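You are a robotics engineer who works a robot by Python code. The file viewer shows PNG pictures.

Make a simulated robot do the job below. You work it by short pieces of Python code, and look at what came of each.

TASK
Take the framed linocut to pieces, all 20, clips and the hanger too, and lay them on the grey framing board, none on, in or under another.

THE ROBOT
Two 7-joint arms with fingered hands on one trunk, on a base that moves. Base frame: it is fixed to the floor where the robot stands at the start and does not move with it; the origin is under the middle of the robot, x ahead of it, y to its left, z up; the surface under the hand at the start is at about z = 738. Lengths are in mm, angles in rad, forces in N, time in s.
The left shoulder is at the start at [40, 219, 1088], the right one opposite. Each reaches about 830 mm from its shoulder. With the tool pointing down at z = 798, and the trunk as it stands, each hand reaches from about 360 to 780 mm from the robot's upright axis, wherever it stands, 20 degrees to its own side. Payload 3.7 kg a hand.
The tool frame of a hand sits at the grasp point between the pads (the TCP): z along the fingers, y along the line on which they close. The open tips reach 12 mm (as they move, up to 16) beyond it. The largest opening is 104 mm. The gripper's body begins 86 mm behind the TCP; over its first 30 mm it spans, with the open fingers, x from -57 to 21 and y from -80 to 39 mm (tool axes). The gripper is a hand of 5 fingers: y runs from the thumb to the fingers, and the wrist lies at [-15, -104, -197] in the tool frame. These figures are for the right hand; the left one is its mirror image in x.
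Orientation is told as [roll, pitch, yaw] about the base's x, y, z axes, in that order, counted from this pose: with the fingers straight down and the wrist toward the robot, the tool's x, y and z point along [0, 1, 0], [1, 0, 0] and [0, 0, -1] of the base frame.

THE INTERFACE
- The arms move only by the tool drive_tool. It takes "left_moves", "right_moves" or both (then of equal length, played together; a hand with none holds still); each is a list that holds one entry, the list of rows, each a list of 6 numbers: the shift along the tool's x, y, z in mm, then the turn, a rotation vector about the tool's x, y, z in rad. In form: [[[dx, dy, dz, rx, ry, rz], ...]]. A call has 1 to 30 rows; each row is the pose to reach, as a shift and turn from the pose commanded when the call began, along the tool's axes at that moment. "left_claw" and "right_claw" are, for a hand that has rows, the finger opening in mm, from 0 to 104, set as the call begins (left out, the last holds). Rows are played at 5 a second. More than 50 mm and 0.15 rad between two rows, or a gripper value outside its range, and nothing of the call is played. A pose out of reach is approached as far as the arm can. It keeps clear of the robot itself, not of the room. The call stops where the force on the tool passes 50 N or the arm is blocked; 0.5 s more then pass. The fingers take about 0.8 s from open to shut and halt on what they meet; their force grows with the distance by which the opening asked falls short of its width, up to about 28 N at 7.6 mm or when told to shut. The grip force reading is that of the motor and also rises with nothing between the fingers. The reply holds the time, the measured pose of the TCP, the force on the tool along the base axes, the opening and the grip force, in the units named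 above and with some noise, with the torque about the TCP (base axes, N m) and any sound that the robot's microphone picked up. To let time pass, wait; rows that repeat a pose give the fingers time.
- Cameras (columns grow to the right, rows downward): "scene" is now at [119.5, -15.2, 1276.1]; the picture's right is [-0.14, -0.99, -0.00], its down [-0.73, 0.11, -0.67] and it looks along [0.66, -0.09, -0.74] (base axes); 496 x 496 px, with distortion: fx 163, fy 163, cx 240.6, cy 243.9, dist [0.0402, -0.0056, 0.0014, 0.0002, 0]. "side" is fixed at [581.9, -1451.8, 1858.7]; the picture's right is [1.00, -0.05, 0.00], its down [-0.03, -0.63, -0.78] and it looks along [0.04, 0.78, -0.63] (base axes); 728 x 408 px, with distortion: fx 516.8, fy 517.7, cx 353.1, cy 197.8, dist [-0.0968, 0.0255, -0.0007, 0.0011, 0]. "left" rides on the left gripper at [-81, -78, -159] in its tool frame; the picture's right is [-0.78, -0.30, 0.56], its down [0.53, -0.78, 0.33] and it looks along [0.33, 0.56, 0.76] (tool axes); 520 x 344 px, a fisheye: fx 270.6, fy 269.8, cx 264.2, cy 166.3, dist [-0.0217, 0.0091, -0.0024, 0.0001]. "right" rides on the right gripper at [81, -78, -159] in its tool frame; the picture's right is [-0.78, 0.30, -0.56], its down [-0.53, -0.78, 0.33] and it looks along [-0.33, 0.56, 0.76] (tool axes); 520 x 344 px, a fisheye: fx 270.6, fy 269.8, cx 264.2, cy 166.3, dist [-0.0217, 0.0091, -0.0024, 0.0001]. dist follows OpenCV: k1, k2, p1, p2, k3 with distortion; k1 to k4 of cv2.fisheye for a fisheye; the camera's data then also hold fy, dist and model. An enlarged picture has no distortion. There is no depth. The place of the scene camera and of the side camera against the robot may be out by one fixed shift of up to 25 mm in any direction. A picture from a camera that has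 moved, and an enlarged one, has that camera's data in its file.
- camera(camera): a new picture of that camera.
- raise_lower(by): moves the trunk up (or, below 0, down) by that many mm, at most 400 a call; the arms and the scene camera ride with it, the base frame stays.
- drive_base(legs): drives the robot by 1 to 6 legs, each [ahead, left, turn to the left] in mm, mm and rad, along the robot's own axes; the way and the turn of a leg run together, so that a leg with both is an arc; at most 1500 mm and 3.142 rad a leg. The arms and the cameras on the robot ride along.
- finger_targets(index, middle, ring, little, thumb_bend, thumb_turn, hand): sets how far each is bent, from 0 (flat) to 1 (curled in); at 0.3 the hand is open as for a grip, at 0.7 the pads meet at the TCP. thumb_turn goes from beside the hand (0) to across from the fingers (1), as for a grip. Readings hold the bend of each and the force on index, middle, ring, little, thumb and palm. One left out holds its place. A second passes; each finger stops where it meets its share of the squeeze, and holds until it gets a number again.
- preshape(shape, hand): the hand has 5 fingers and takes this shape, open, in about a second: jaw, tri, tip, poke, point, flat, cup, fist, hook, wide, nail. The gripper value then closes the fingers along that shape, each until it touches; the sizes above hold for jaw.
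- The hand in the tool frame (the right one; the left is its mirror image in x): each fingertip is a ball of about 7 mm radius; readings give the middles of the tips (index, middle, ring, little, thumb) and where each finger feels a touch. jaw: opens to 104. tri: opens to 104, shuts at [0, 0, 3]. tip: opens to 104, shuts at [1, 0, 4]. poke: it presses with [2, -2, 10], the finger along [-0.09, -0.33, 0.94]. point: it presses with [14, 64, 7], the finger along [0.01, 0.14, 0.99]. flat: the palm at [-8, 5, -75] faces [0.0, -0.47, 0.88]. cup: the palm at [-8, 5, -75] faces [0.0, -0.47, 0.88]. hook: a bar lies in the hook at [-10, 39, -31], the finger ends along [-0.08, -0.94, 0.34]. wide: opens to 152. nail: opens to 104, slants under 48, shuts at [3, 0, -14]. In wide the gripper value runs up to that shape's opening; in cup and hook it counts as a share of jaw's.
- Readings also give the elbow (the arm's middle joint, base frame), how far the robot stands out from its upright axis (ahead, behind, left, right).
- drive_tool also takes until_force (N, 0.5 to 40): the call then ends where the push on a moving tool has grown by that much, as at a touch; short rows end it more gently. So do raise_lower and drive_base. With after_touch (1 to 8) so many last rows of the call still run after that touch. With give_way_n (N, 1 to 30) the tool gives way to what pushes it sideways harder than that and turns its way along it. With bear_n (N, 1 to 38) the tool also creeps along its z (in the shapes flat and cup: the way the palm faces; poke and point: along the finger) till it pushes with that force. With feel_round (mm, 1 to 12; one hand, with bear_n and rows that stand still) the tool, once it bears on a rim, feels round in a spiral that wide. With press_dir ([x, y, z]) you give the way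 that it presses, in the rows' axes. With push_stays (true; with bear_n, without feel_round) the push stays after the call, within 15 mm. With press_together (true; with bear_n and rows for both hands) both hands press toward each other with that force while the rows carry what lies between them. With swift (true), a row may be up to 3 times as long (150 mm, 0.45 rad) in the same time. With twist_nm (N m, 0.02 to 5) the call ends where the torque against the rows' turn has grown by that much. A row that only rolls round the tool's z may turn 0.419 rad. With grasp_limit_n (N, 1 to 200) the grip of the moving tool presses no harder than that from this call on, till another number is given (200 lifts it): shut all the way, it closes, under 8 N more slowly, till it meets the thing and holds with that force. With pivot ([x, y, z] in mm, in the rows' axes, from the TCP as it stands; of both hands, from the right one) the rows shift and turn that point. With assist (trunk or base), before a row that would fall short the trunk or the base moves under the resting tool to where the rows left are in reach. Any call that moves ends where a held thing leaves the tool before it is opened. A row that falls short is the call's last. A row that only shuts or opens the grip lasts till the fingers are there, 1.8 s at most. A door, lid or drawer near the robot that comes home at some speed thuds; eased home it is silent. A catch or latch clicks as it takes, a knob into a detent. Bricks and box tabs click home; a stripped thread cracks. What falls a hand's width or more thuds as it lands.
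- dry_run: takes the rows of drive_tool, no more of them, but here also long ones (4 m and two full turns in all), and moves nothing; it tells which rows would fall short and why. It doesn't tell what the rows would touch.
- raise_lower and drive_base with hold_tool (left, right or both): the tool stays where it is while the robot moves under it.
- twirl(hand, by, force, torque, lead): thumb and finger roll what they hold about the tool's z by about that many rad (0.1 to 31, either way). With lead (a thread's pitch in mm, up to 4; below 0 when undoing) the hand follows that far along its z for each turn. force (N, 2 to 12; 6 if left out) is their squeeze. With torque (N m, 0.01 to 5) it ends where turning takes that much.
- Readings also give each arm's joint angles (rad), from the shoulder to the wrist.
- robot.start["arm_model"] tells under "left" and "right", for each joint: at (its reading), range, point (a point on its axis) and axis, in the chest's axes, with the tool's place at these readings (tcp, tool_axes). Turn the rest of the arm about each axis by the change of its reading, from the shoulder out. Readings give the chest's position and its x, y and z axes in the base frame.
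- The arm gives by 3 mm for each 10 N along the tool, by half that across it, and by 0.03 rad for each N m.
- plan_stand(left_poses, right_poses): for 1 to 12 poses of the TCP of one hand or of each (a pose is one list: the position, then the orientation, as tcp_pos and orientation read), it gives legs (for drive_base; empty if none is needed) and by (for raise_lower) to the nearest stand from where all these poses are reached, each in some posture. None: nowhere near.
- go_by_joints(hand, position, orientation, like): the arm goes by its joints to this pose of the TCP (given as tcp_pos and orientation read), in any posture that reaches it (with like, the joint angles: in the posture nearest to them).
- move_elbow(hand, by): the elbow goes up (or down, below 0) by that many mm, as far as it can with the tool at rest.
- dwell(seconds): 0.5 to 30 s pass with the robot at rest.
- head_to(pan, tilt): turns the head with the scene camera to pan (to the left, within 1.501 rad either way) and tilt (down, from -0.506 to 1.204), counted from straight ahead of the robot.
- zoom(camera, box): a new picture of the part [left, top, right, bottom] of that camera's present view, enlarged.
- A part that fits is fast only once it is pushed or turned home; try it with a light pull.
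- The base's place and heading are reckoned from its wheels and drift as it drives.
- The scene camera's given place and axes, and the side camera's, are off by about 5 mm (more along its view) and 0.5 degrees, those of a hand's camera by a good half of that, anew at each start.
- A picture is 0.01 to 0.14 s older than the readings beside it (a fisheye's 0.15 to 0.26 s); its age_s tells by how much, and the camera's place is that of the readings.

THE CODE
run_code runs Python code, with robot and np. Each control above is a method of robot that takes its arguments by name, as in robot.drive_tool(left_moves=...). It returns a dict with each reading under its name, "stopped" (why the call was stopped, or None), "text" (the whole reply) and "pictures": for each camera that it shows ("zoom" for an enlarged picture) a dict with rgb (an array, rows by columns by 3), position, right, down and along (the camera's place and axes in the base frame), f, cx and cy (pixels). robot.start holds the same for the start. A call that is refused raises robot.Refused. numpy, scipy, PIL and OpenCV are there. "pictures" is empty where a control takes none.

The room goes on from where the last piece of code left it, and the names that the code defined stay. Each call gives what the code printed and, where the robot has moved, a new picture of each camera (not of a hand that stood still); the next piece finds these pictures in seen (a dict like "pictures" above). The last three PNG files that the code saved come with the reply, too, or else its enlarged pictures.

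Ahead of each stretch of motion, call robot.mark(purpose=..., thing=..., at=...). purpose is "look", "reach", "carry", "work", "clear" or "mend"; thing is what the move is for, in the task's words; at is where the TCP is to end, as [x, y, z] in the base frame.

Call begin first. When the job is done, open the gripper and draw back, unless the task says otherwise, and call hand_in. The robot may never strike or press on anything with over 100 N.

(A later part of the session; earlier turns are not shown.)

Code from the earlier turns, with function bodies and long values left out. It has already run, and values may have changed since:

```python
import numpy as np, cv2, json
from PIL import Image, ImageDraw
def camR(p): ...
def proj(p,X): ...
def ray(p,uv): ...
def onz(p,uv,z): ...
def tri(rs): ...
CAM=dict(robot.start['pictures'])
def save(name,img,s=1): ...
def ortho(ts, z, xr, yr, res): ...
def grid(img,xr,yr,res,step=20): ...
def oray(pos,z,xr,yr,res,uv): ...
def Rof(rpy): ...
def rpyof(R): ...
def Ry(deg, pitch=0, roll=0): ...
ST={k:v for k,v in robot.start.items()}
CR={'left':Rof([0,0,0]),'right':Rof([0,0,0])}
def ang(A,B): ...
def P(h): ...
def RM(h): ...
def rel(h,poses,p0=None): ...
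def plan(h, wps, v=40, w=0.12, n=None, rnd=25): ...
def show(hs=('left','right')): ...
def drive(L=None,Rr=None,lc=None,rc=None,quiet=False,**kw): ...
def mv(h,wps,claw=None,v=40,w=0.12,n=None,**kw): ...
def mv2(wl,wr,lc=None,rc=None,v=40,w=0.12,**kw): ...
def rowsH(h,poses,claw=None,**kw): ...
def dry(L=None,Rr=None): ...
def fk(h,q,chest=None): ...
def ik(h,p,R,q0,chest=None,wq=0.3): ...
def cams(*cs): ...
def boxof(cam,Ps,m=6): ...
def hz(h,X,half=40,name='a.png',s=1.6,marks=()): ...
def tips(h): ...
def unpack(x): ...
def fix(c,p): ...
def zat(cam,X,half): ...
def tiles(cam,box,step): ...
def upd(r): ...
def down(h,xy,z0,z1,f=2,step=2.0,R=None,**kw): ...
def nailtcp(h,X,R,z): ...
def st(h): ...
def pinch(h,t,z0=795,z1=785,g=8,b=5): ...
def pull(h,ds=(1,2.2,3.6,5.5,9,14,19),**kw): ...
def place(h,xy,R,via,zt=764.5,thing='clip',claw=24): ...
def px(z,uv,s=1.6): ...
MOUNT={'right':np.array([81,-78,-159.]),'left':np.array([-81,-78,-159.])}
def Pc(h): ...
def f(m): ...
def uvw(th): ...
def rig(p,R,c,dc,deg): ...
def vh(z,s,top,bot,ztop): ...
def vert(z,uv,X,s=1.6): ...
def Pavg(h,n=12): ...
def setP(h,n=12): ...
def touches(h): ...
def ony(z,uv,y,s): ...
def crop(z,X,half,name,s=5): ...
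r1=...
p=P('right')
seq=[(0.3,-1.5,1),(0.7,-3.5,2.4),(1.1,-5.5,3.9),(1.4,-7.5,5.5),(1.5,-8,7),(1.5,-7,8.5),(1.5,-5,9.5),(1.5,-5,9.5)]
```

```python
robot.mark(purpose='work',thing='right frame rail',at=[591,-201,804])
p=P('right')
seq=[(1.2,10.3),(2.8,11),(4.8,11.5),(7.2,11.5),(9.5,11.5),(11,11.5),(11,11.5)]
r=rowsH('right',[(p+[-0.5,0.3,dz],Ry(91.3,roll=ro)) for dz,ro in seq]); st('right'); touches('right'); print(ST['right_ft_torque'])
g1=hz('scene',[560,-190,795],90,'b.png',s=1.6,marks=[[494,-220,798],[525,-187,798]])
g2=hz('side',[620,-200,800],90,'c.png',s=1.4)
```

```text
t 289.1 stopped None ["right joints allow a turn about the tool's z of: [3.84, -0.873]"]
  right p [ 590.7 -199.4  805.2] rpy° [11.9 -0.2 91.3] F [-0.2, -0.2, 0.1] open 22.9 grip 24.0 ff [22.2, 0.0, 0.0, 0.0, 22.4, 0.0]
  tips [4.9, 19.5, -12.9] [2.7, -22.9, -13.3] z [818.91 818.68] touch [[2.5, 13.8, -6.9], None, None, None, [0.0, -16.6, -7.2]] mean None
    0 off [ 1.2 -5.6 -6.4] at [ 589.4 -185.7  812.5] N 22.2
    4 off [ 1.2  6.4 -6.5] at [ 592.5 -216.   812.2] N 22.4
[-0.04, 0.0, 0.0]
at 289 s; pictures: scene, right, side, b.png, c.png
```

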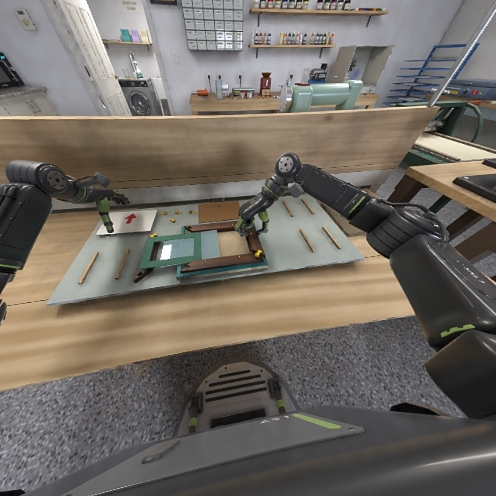

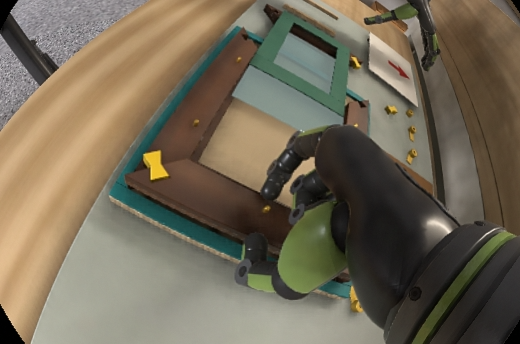

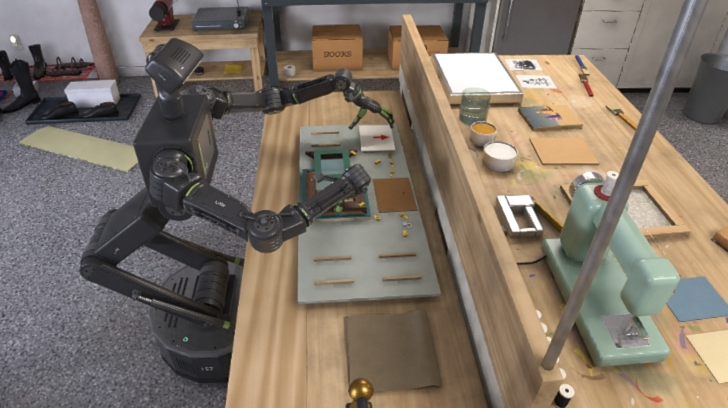

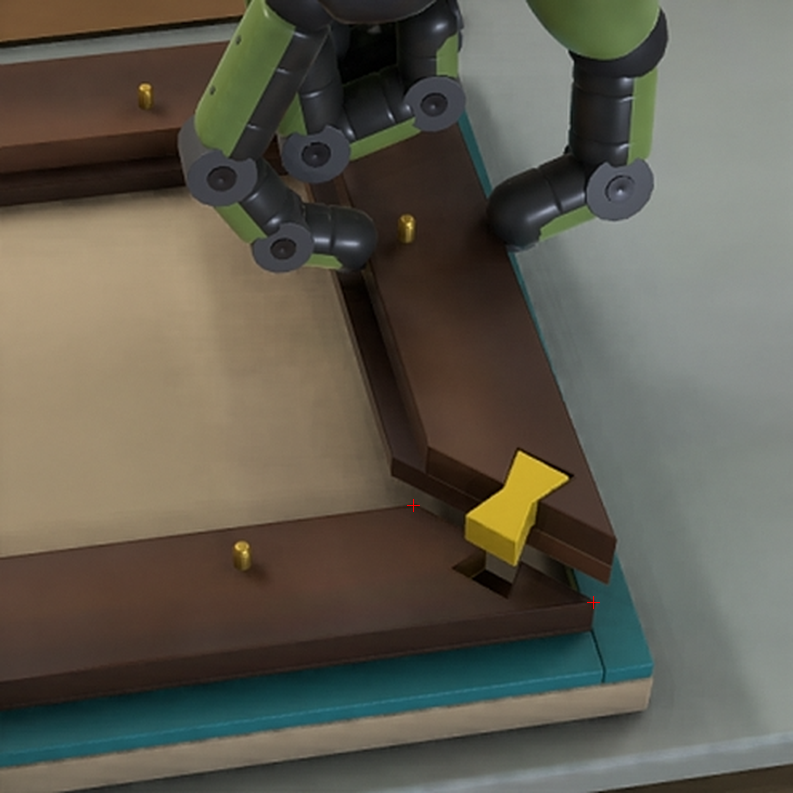

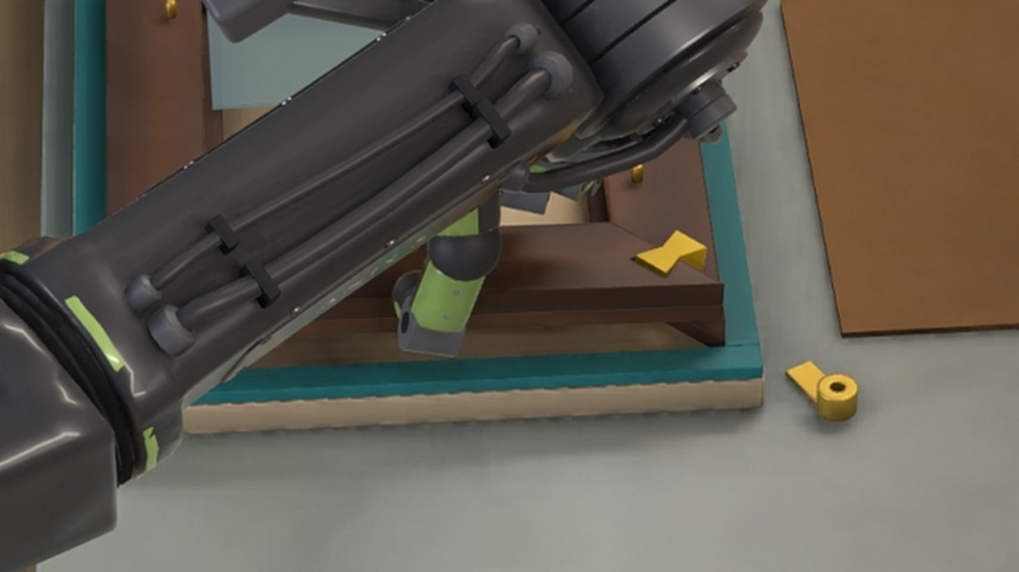

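```python
robot.mark(purpose='carry',thing='right frame rail',at=[592,-342,777])
r=mv('right',[([591,-250,806],None),([592,-325,797],None),([592,-342,784],None)],v=22,quiet=True); show('right')
r=down('right',[592,-342],781,771,f=2.5,step=1.6); touches('right')
if r['stopped']:
    p=P('right'); robot.mark(purpose='clear',thing='right frame rail',at=[585,-342,802])
    r=rowsH('right',[(p+[0,0,0.3],None)]*2+[(p+[0,0,5],None),(p+[-2,0,16],Ry(89,roll=9)),(p+[-10,0,24],Ry(84,roll=6))],claw=36,quiet=True)
    robot.mark(purpose='reach',thing='corner key',at=[500,-336,772])
    r=mv('right',[([510,-338,798],Ry(50)),([502,-336,792],Ry(46.3))],claw=22,v=28)
k1r=hz('right',[505,-337,788],35,'a.png',s=1.6,marks=[tips('right')[0],tips('right')[4]])
k1s=hz('scene',[505,-337,788],45,'b.png',s=1.6,marks=[tips('right')[0],tips('right')[4]])
k2s=hz('side',[672,-337,786],45,'c.png',s=1.4)
```

```text
right p [ 591.5 -342.8  782.2] rpy° [11.9 -0.2 91.3] F [0.1, 0.5, -0.4] open 22.3 grip 24.0 ff [22.2, 0.0, 0.0, 0.0, 22.3, 0.1]
t 293.7 stopped stopped in row 7 (right hand): the force on the tool changed by as much as was asked; the commanded pose now lies on the row's line, as far along as the tool got ["right joints allow a turn about the tool's z of: [4.189, -0.698]", "stopped in row 7 (right hand): the force on the tool changed by as much as was asked; the commanded pose now lies on the row's line, as far along as the tool got"]
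  right p [ 593.  -340.8  775.9] rpy° [11.9 -0.2 91.3] F [0.4, -0.6, 0.5] open 22.5 grip 24.0 ff [23.0, 0.0, 0.1, 0.1, 23.1, 0.1]
    0 off [-0.7 -4.6 -5.2] at [ 590.1 -327.   784.1] N 23.0
    4 off [ 1.3  4.8 -7.3] at [ 593.6 -358.6  782.3] N 23.1
t 298.0 stopped None ["right joints allow a turn about the tool's z of: [2.618, -3.142]"]
  right p [ 502.4 -336.7  794.9] rpy° [ 0.6 -0.3 46.1] F [-0.7, -0.1, -0.1] open 22.4 grip 0.1 ff [0.1, 0.0, 0.0, 0.1, 0.0, 0.0]
at 298 s; pictures: scene, right, side, a.png, b.png, c.png
```

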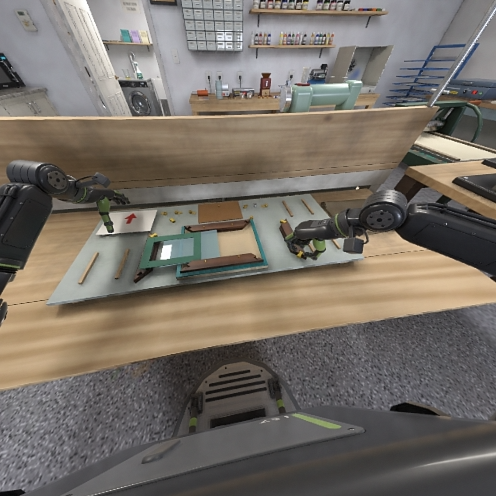

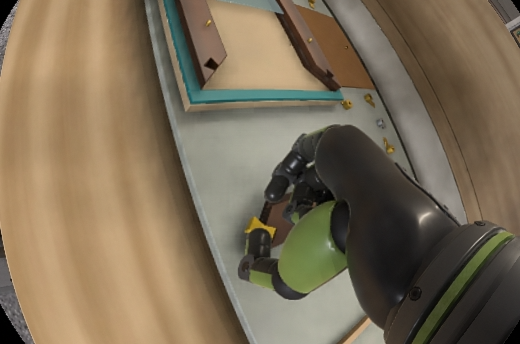

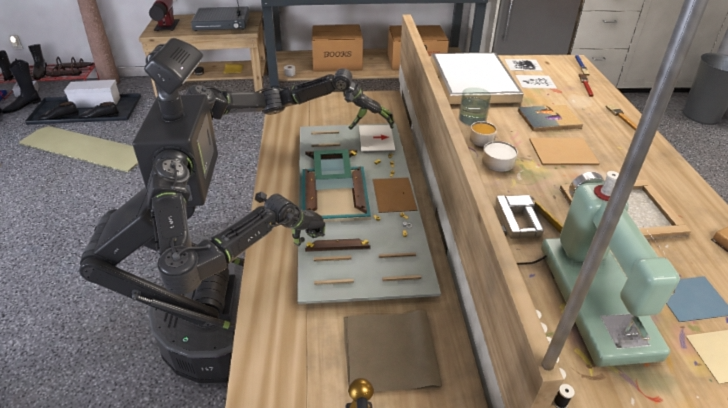

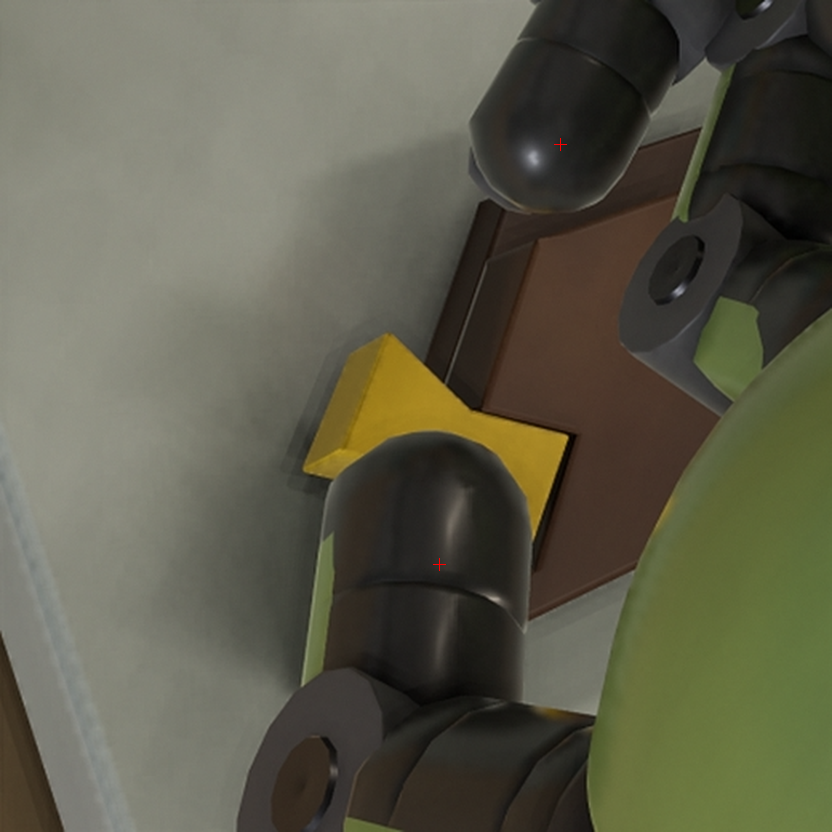

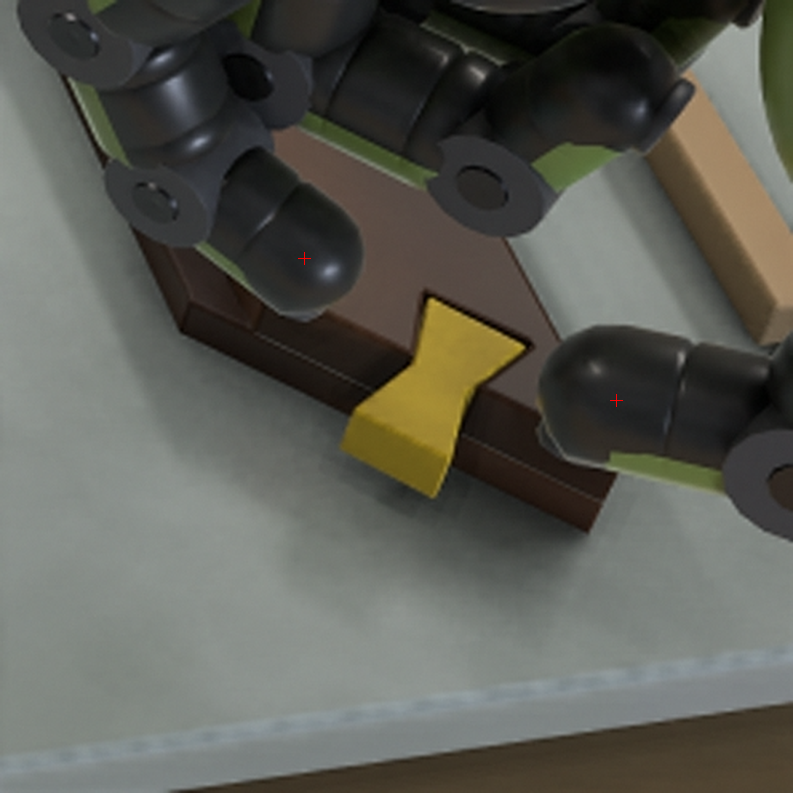

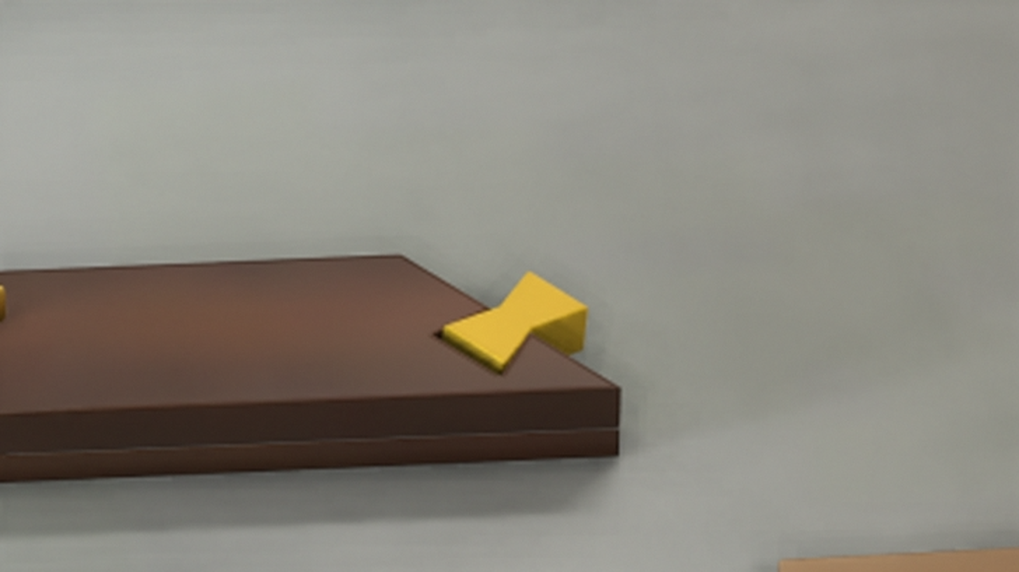

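```python
for a,b in (((389,333),(353,412)),((346,449),(451,458)),((472,410),(414,362)),((569,436),(430,297))):
    print(tri([ray(k1r,px(k1r,a)),ray(k1s,px(k1s,b))]),onz(k1r,px(k1r,a),785.3).round(1),onz(k1s,px(k1s,b),785.3).round(1))
print(P('right'),Pc('right'),tips('right')[[0,4]].round(1),ST['right_fingertips'])
print(np.array(k1r['position'])-RM('right')@MOUNT['right'])
```

```text
(array([ 505.85, -330.88,  786.38]), [0.5442143196784441, 0.5442143196784256]) [ 505.9 -330.9  785.3] [ 507.3 -331.6  785.3]
(array([ 496.59, -339.04,  787.98]), [0.4333278515657212, 0.4333278515656574]) [ 497.7 -339.2  785.3] [ 499.  -340.6  785.3]
(array([ 510.44, -339.77,  788.52]), [0.7240555968651855, 0.7240555968652908]) [ 511.8 -339.9  785.3] [ 513.7 -341.8  785.3]
(array([ 519.33, -345.08,  789.23]), [0.7878465743117773, 0.7878465743118812]) [ 521.3 -345.3  785.3] [ 523.3 -347.7  785.3]
[ 502.4 -336.7  794.9] [ 502.95 -335.14  796.09] [[ 512.5 -321.2  809.3]
 [ 487.6 -349.   809.1]] [[3.6, 18.3, -14.3], [-8.9, -3.4, -47.1], [-25.1, -7.7, -55.5], [-37.4, -7.7, -61.0], [2.3, -19.0, -14.3]]
[ 503.41 -332.41  796.96]
at 298 s; pictures: none, as the robot has not moved
```

```python
ST['right_tcp_pos']=[502.9,-335.3,795.7]
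t=[506.3,-339.4]
robot.mark(purpose='reach',thing='corner key',at=[t[0],t[1],771.7])
r=rowsH('right',[([505,-338,790],None),([t[0],t[1],783],None)]+[([t[0],t[1],z_],None) for z_ in (778,774.5,771.7)],until_force=2); 
if not r['stopped']:
    p=P('right')
    r=rowsH('right',[(p,None)]*3,claw=0,grasp_limit_n=8); touches('right')
    robot.mark(purpose='work',thing='corner key',at=[t[0],t[1],792])
    p=P('right')
    r=rowsH('right',[(p+[0,0,d],None) for d in (1.5,3.5,6,9,13,18,21)]); touches('right')
ks=hz('scene',[507,-340,795],45,'b.png',s=1.6)
```

```text
t 299.5 stopped None ["right joints allow a turn about the tool's z of: [2.618, -3.142]"]
  right p [ 505.3 -339.5  769.6] rpy° [ 0.5 -0.2 46.2] F [-0.1, 0.9, -0.4] open 22.4 grip 0.1 ff [0.0, 0.1, 0.1, 0.0, 0.1, 0.0]
t 301.0 stopped None ["right joints allow a turn about the tool's z of: [2.618, -3.142]"]
  right p [ 505.3 -339.4  769.8] rpy° [ 0.5 -0.3 46.2] F [-0.1, -0.9, 0.3] open 7.0 grip 7.8 ff [6.0, 0.0, 0.0, 0.1, 6.0, 0.1]
    0 off [-3.7 -2.  -1.1] at [ 504.7 -331.7  781.5] N 6.0
    4 off [ 3.3  4.9 -2.2] at [ 497.2 -342.4  782.5] N 6.0
t 302.7 stopped None ["right joints allow a turn about the tool's z of: [2.618, -3.142]"]
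  right p [ 504.8 -339.2  791.3] rpy° [ 0.5 -0.3 46.2] F [-0.3, 0.1, 0.2] open 6.6 grip 8.0 ff [6.4, 0.0, 0.1, 0.0, 6.5, 0.1]
    0 off [-3.  -3.2 -1. ] at [ 504.9 -332.7  803.1] N 6.4
    4 off [ 3.   5.5 -2.3] at [ 496.4 -341.6  803.9] N 6.5
at 303 s; pictures: scene, right, side, b.png
```

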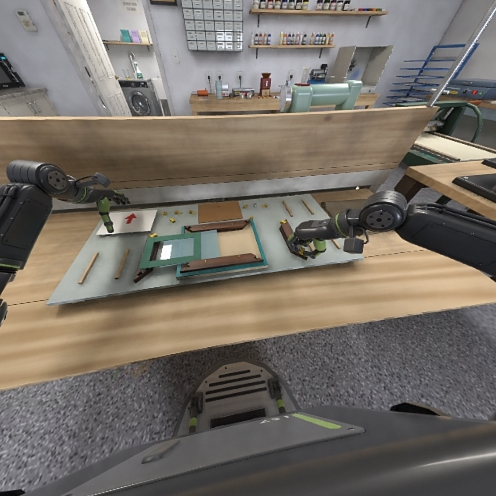

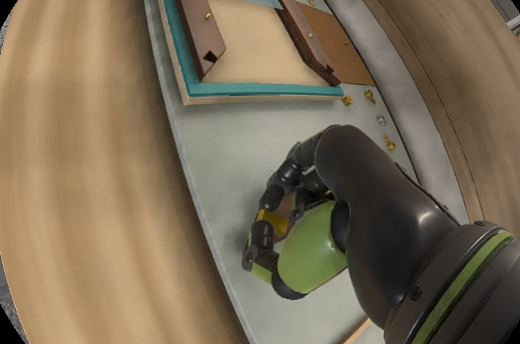

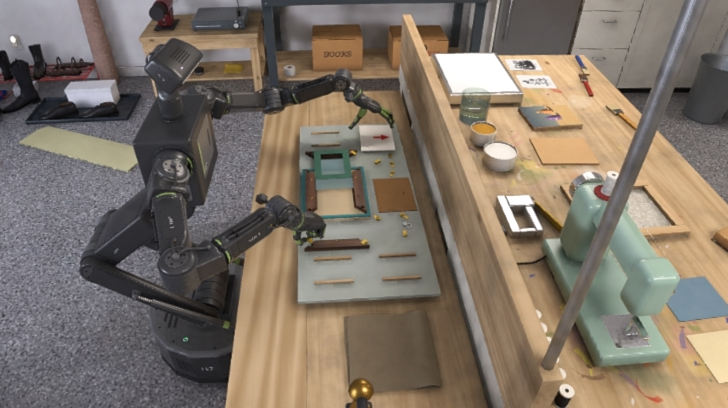

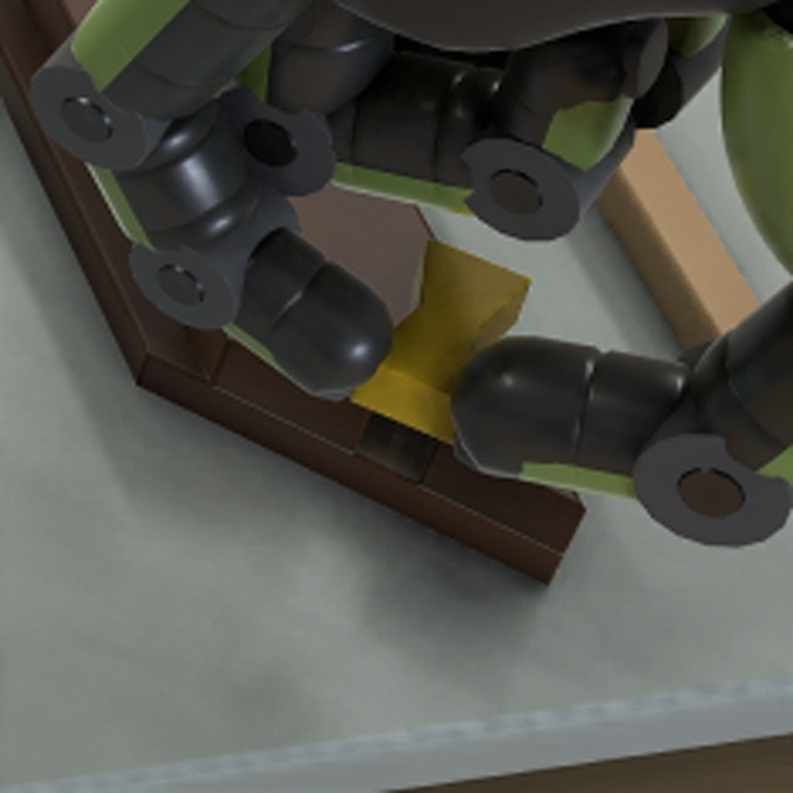

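```python
ok=place('right',[575,-438],Ry(20),[([515,-352,800],Ry(44)),([565,-425,792],Ry(24))],zt=764.8,thing='corner key',claw=22); print(ok)
if ok:
    robot.mark(purpose='reach',thing='corner key',at=[675,-335,772])
    r=mv('right',[([660,-350,799],Ry(-36)),([674.5,-335.5,791],Ry(-43.7))],v=28)
k1r=hz('right',[676,-335,788],35,'a.png',s=1.6,marks=[tips('right')[0],tips('right')[4]])
k1s=hz('side',[676,-335,788],45,'b.png',s=1.4,marks=[tips('right')[0],tips('right')[4]])
k2s=hz('scene',[640,-380,786],100,'c.png',s=1.6)
print(P('right'),np.array(k1r['position'])-RM('right')@MOUNT['right'],Pc('right'))
```

```text
right p [ 573.8 -439.9  775.8] rpy° [ 0.5  0.1 19.9] F [0.0, -0.4, 0.1] open 6.6 grip 8.0 ff [6.2, 0.0, 0.1, 0.0, 6.4, 0.0]
  right p [ 575.6 -436.8  765. ] rpy° [ 0.5  0.1 19.9] F [-0.2, -0.6, 0.7] open 6.9 grip 7.5 ff [6.9, 0.0, 0.0, 0.1, 7.0, 0.0]
True
t 311.1 stopped None ["right joints allow a turn about the tool's z of: [1.571, -2.618]"]
  right p [ 673.7 -335.1  794.5] rpy° [  0.    0.3 -44.1] F [0.4, -0.4, 0.0] open 21.8 grip 0.1 ff [0.1, 0.1, 0.1, 0.1, 0.0, 0.0]
[ 673.7 -335.1  794.5] [ 677.07 -335.85  796.45] [ 674.34 -335.39  795.63]
at 311 s; pictures: scene, right, side, a.png, b.png, c.png
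```

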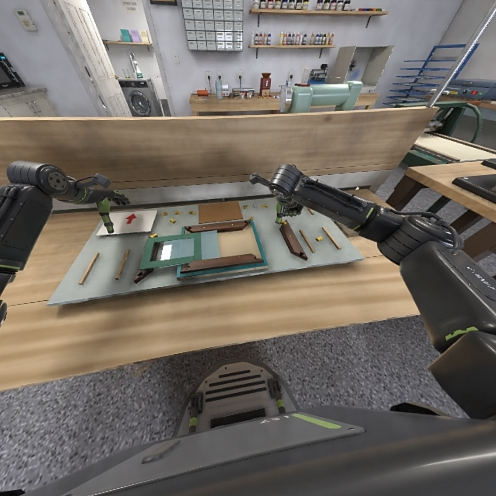

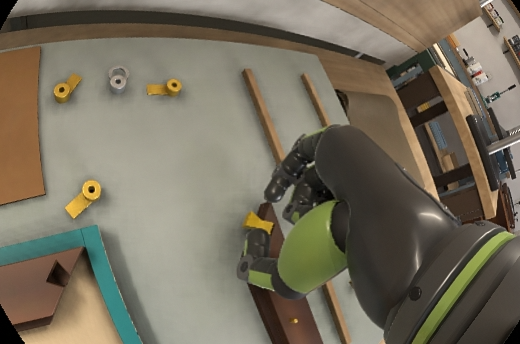

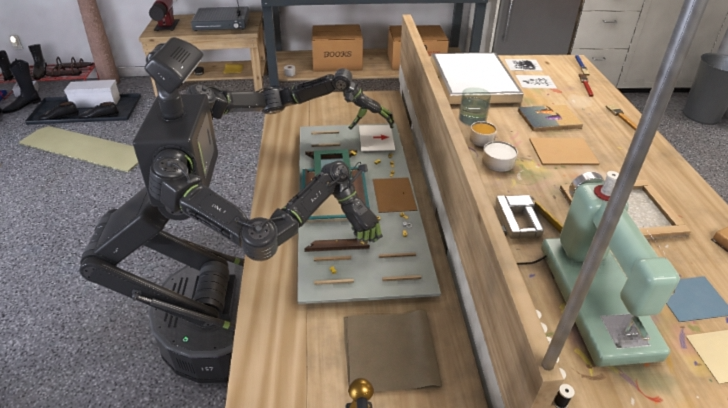

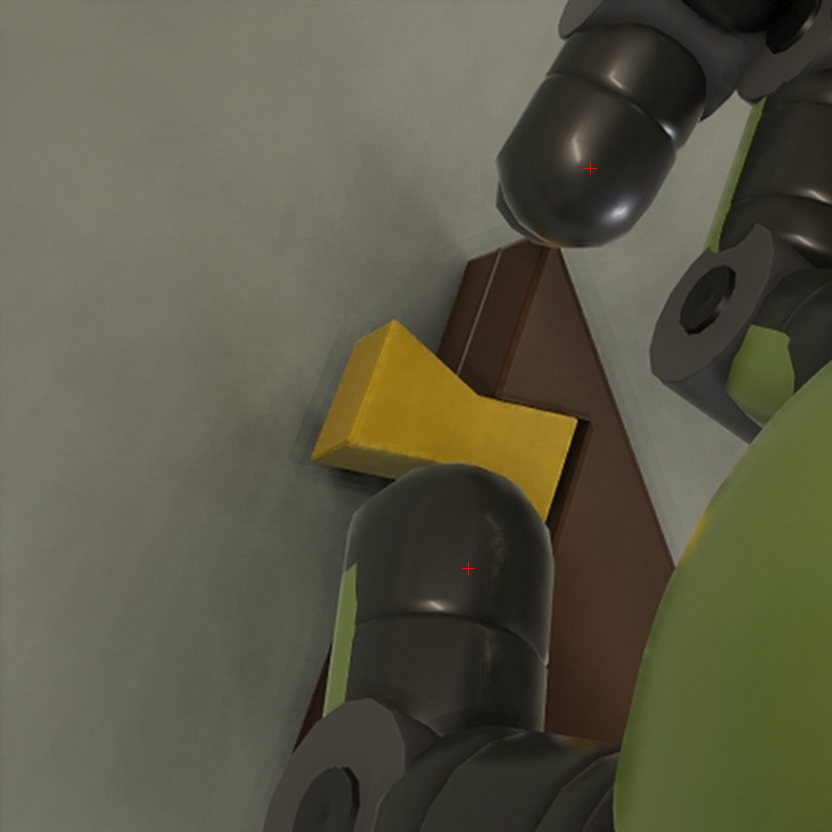

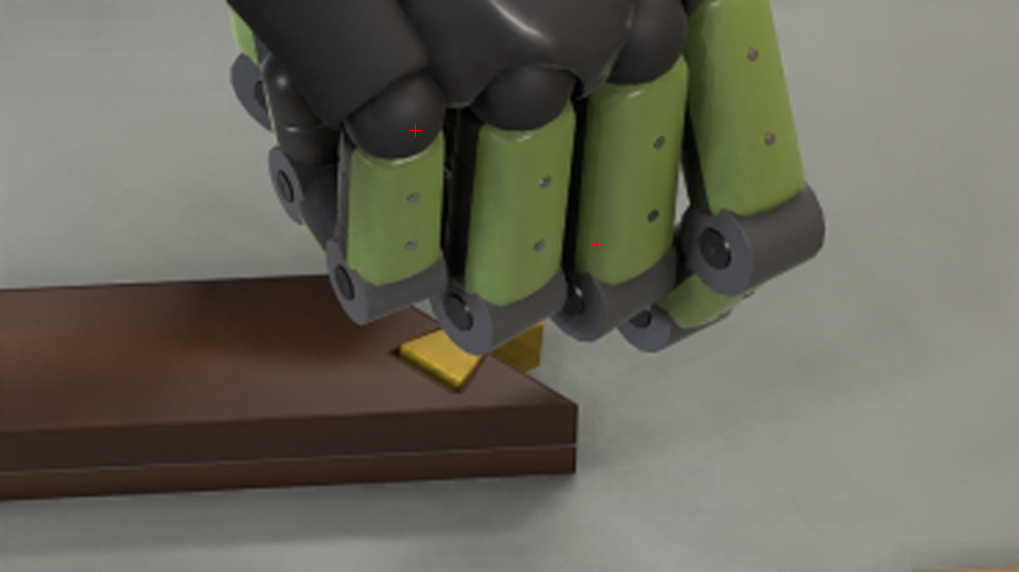

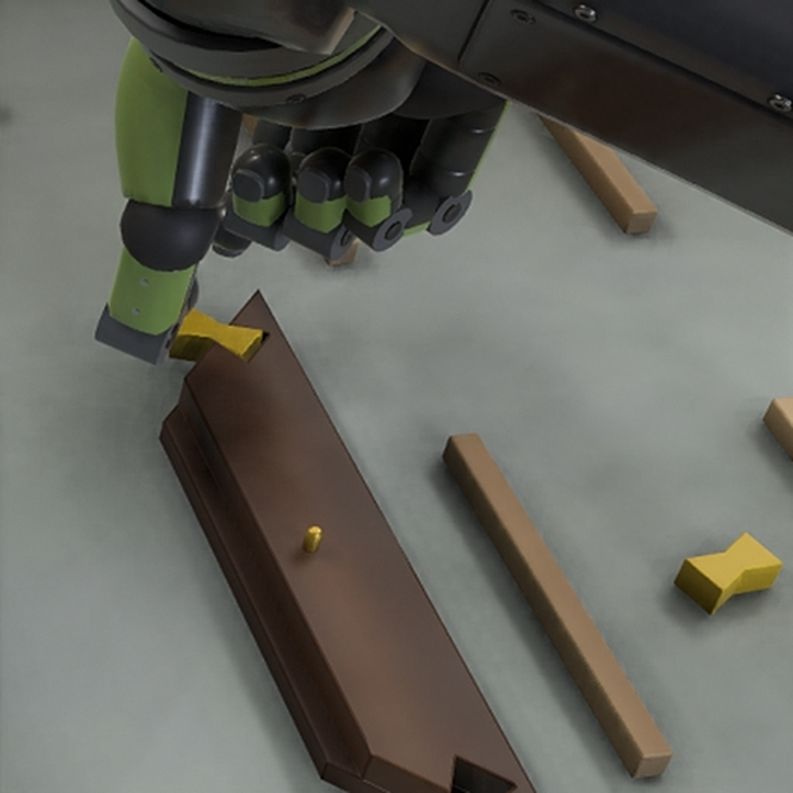

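```python
T0=np.array(k1r['position'])-RM('right')@MOUNT['right']
for zz in (785.4,787,788.8):
    a=onz(k1r,px(k1r,(394,320)),zz); b=onz(k1r,px(k1r,(349,440)),zz); print(zz,a.round(1),b.round(1),np.linalg.norm(a-b).round(2),((a+b)/2-T0).round(1))
zz=788.3; a=onz(k1r,px(k1r,(394,320)),zz); b=onz(k1r,px(k1r,(349,440)),zz)
tg=((a+b)/2-T0)[:2]+2*np.array([-0.69,-0.72])-(CR['right']@[3.0,-1.0,0])[:2]; print('shift',tg)
ST['right_tcp_pos']=[674.6,-335.5,793.3]
t=np.array([674.6,-335.5])+tg
robot.mark(purpose='reach',thing='corner key',at=[t[0],t[1],771])
r=rowsH('right',[([t[0],t[1],z_],None) for z_ in (789,783,778,774,771)],until_force=2); 
if not r['stopped']:
    p=P('right')
    r=rowsH('right',[(p,None)]*3,claw=0,grasp_limit_n=8); touches('right')
    robot.mark(purpose='work',thing='corner key',at=[t[0],t[1],792])
    p=P('right')
    r=rowsH('right',[(p+[0,0,d],None) for d in (1.5,3.5,6,9,13,18,21)]); touches('right')
ks=hz('right',[676,-335,797],40,'b.png',s=1.6)
hg=hz('right',[803,-260,776],25,'c.png',s=1.6)
```

```text
785.4 [ 682.7 -336.2  785.4] [ 674.1 -327.8  785.4] 12.06 [  1.3   3.8 -11.1]
787 [ 682.7 -335.2  787. ] [ 674.1 -326.9  787. ] 11.94 [ 1.3  4.8 -9.5]
788.8 [ 682.6 -334.   788.8] [ 674.1 -325.8  788.8] 11.82 [ 1.3  6.  -7.7]
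shift [-1.41  1.37]
t 312.5 stopped None ["right joints allow a turn about the tool's z of: [1.571, -2.618]"]
  right p [ 673.2 -332.9  771.3] rpy° [ -0.1   0.2 -44.1] F [-0.1, 0.1, -0.3] open 21.8 grip 0.1 ff [0.1, 0.0, 0.0, 0.1, 0.1, 0.0]
t 314.0 stopped None ["right joints allow a turn about the tool's z of: [1.571, -2.618]"]
  right p [ 673.9 -333.2  771.1] rpy° [ -0.1   0.2 -44.1] F [0.1, 0.4, 1.3] open 7.5 grip 8.6 ff [6.7, 0.0, 0.1, 0.0, 6.7, 0.0]
    0 off [-3.3  2.9 -0.8] at [ 680.2 -334.7  783.9] N 6.7
    4 off [ 2.9 -3.1 -1.1] at [ 669.7 -325.9  784.9] N 6.7
t 315.9 stopped None ["right joints allow a turn about the tool's z of: [1.571, -2.793]"]
  right p [ 673.6 -332.4  792.3] rpy° [ -0.1   0.2 -44.1] F [-0.2, -0.3, 0.3] open 7.2 grip 7.8 ff [6.9, 0.1, 0.1, 0.0, 6.8, 0.0]
    0 off [-3.   3.8  0.1] at [ 680.2 -333.   806. ] N 6.9
    4 off [ 2.5 -4.1 -2.4] at [ 669.6 -325.6  806.3] N 6.8
at 316 s; pictures: scene, right, side, b.png, c.png
```

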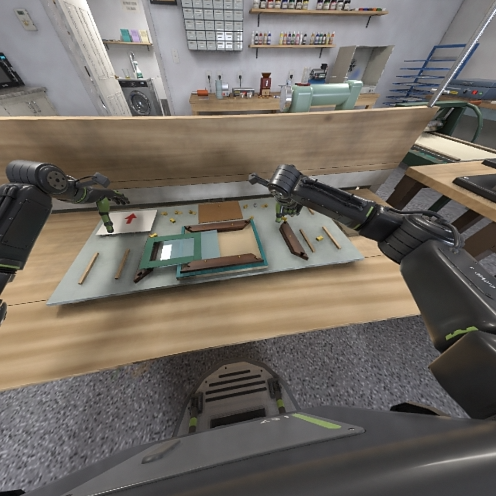

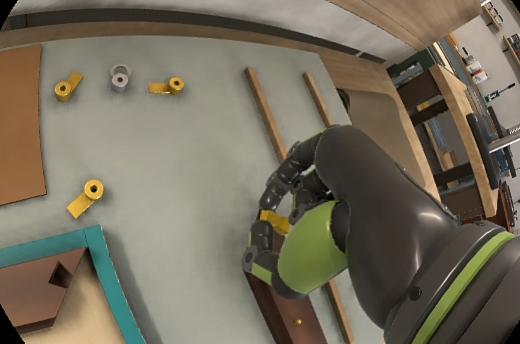

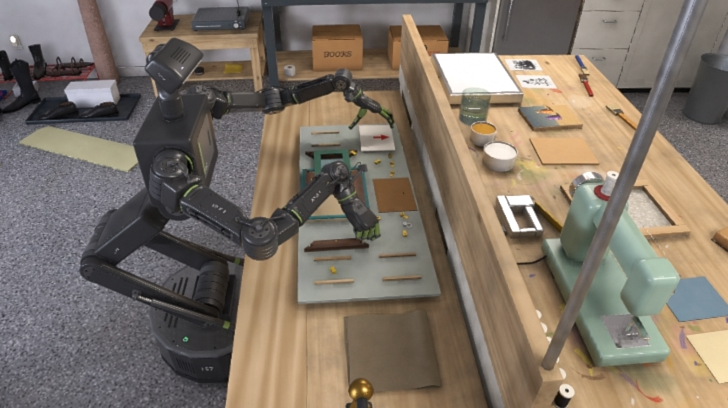

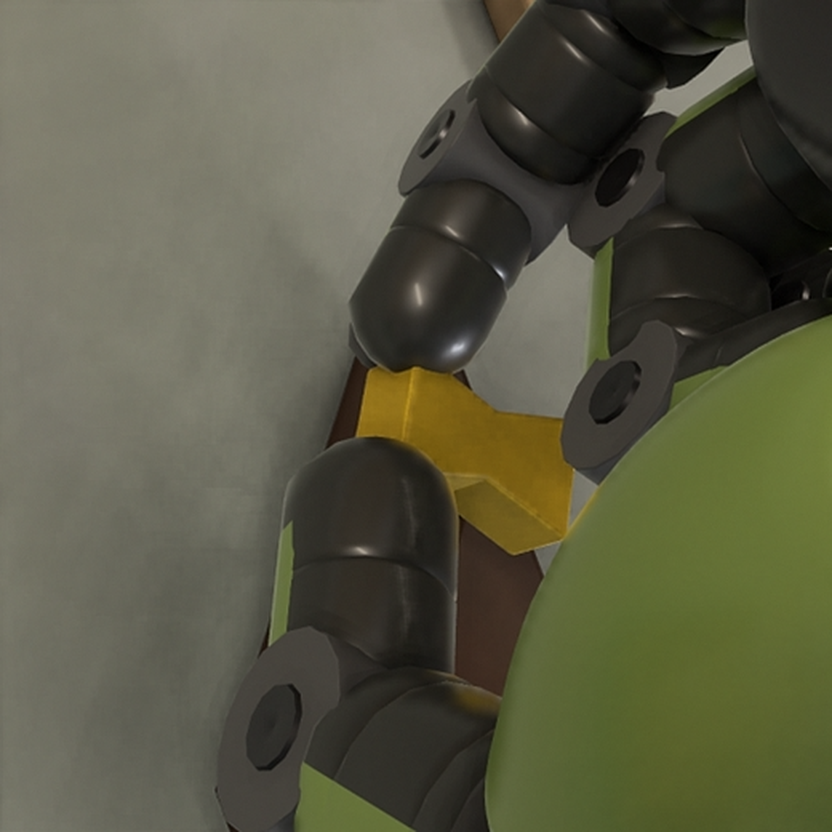

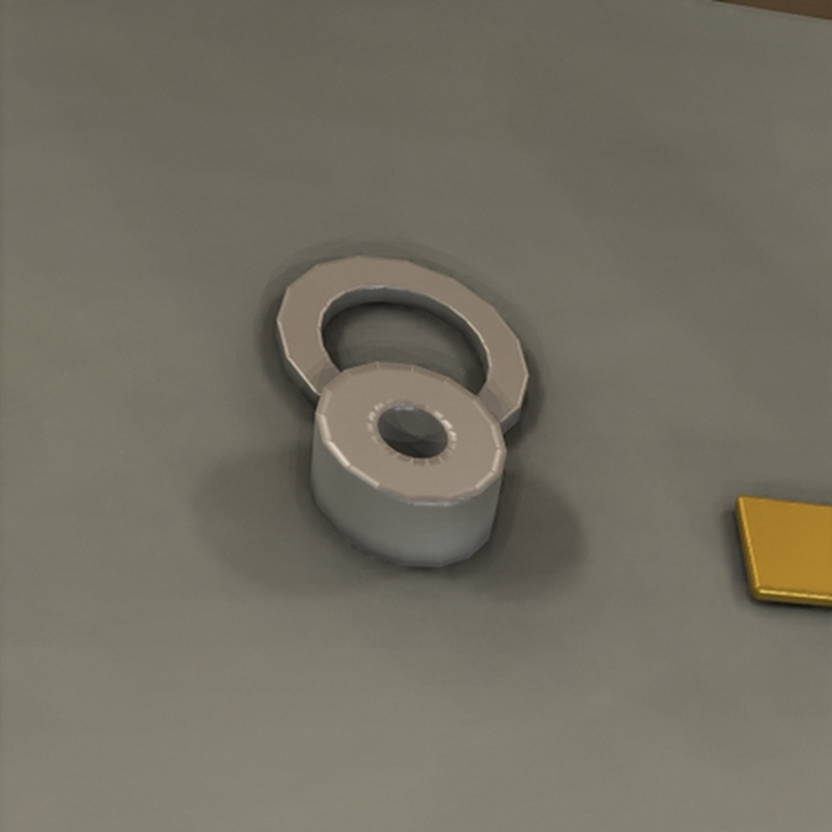

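```python
ok=place('right',[753,-310],Ry(-30),[([690,-328,800],Ry(-42)),([745,-312,790],Ry(-32))],zt=766,thing='corner key',claw=22); print(ok)
m1=hz('scene',[585,55,793],110,'a.png',s=1.8)
m2=hz('left',[585,55,793],100,'b.png',s=1.7)
```

```text
right p [ 753.6 -310.2  776.5] rpy° [  0.2   0.3 -30.3] F [-0.4, 0.8, 0.4] open 7.2 grip 7.3 ff [6.7, 0.1, 0.0, 0.0, 6.9, 0.0]
  right p [ 753.1 -311.5  765.6] rpy° [  0.1   0.3 -30.3] F [0.0, -0.5, 1.3] open 7.1 grip 7.9 ff [7.0, 0.1, 0.0, 0.0, 6.7, 0.0]
True
at 322 s; pictures: scene, right, side, a.png, b.png
```

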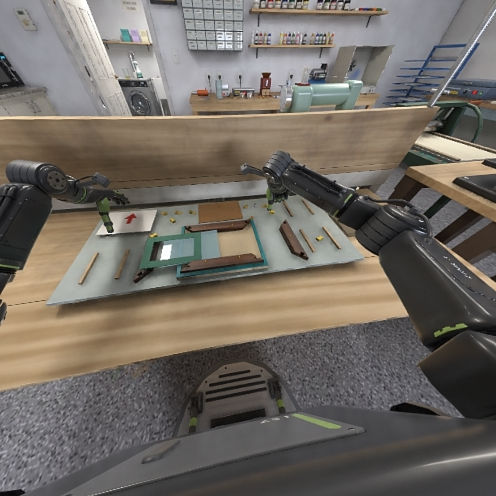

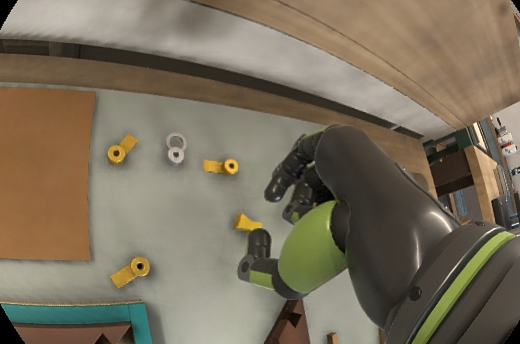

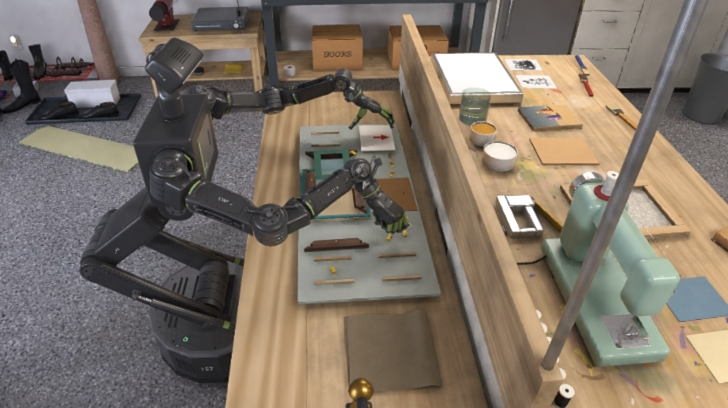

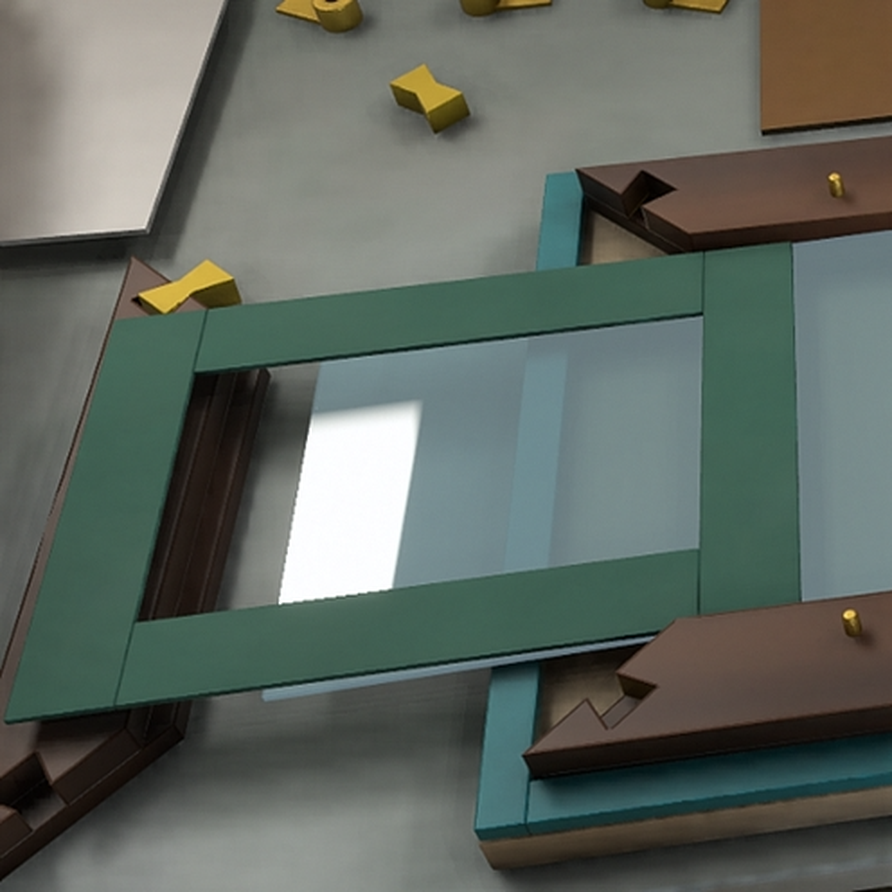

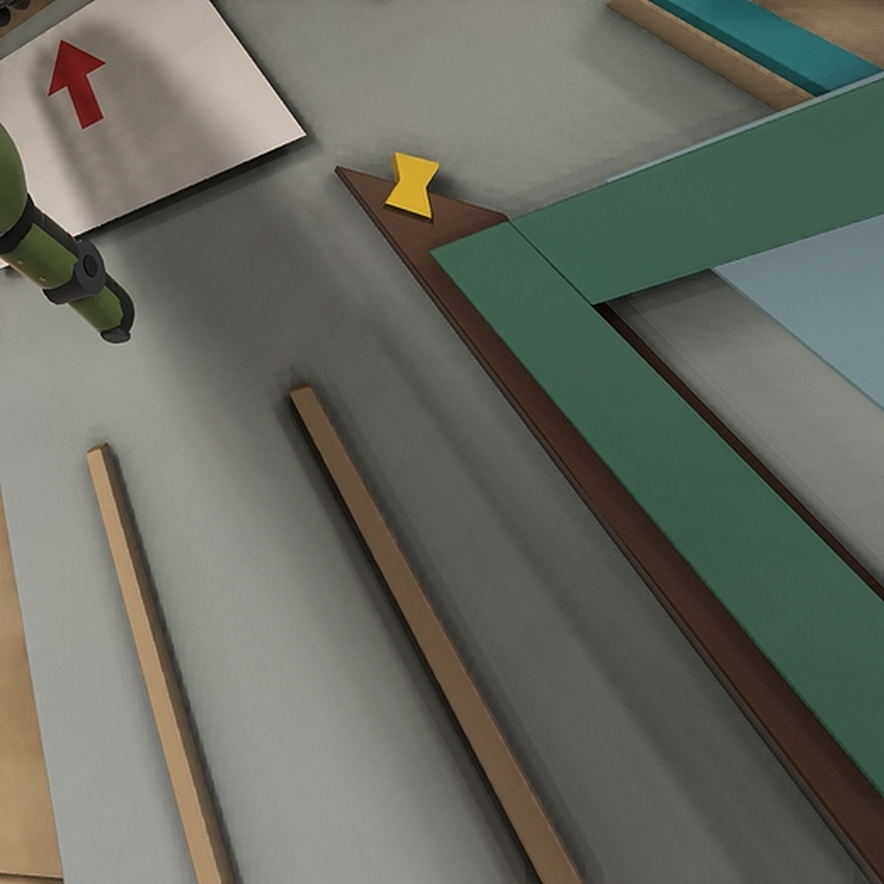

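```python
print('far left',tri([ray(m1,px(m1,(117,320),1.8)),ray(m2,px(m2,(430,251),1.7))]))
print('win far left',tri([ray(m1,px(m1,(194,373),1.8)),ray(m2,px(m2,(592,304),1.7))]))
for nm,uv in dict(NL=(5,720),wNL=(134,621),wNR=(699,549),FL=(117,320),FR=(791,242),wFL=(194,373),wFR=(703,315),edge=(450,662),paneNL=(263,691)).items(): print(nm,onz(m1,px(m1,uv,1.8),794.2 if nm!='paneNL' else 789).round(1))
```

```text
far left (array([642.3 , 143.93, 793.77]), [0.684113770676043, 0.6841137706759778])
win far left (array([619.85, 119.66, 794.08]), [0.982500010201248, 0.9825000102012537])
NL [515.4 139.7 794.2]
wNL [539.7 117.6 794.2]
wNR [543.5 -10.4 794.2]
FL [641.4 144.2 794.2]
FR [647.7 -29.6 794.2]
wFL [619.  120.3 794.2]
wFR [622.7  -7.4 794.2]
edge [518.   43.9 794.2]
paneNL [519.5  87.  789. ]
at 322 s; pictures: none, as the robot has not moved
```

```python
RMt=Ry(1.7,pitch=-1)
tm=nailtcp('right',[529.9,47],RMt,782.5); print(tm)
robot.mark(purpose='reach',thing='mat',at=tm.tolist())
r=mv('right',[([725,-270,818],Ry(-26)),([550,10,815],Ry(-1,pitch=-1)),([tm[0],tm[1],797],RMt)],claw=35,v=38)
m3=hz('right',[530,47,796],40,'a.png',s=1.6,marks=[tips('right')[0],tips('right')[4],[517.9,47,794],[541.8,47,794]])
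m4=hz('scene',[530,47,796],50,'b.png',s=1.6,marks=[tips('right')[0],tips('right')[4],[517.9,47,794],[541.8,47,794]])
print(P('right'),np.array(m3['position'])-RM('right')@MOUNT['right'],Pc('right'),ST['right_fingertips'])
```

```text
[530.99  44.13 782.5 ]
t 325.2 stopped None ["right joints allow a turn about the tool's z of: [0.873, -2.793]"]
  right p [530.6  44.6 800.5] rpy° [ 0.  -0.8  1.3] F [-0.3, -0.1, -0.3] open 34.1 grip 0.2 ff [0.1, 0.0, 0.0, 0.1, 0.1, 0.0]
[530.6  44.6 800.5] [532.51  45.91 802.78] [530.28  44.28 801.91] [[1.9, 24.5, -12.6], [-8.4, -3.2, -47.9], [-25.1, -6.8, -55.3], [-36.2, -8.1, -61.8], [2.4, -24.6, -15.2]]
at 325 s; pictures: scene, right, side, a.png, b.png
```

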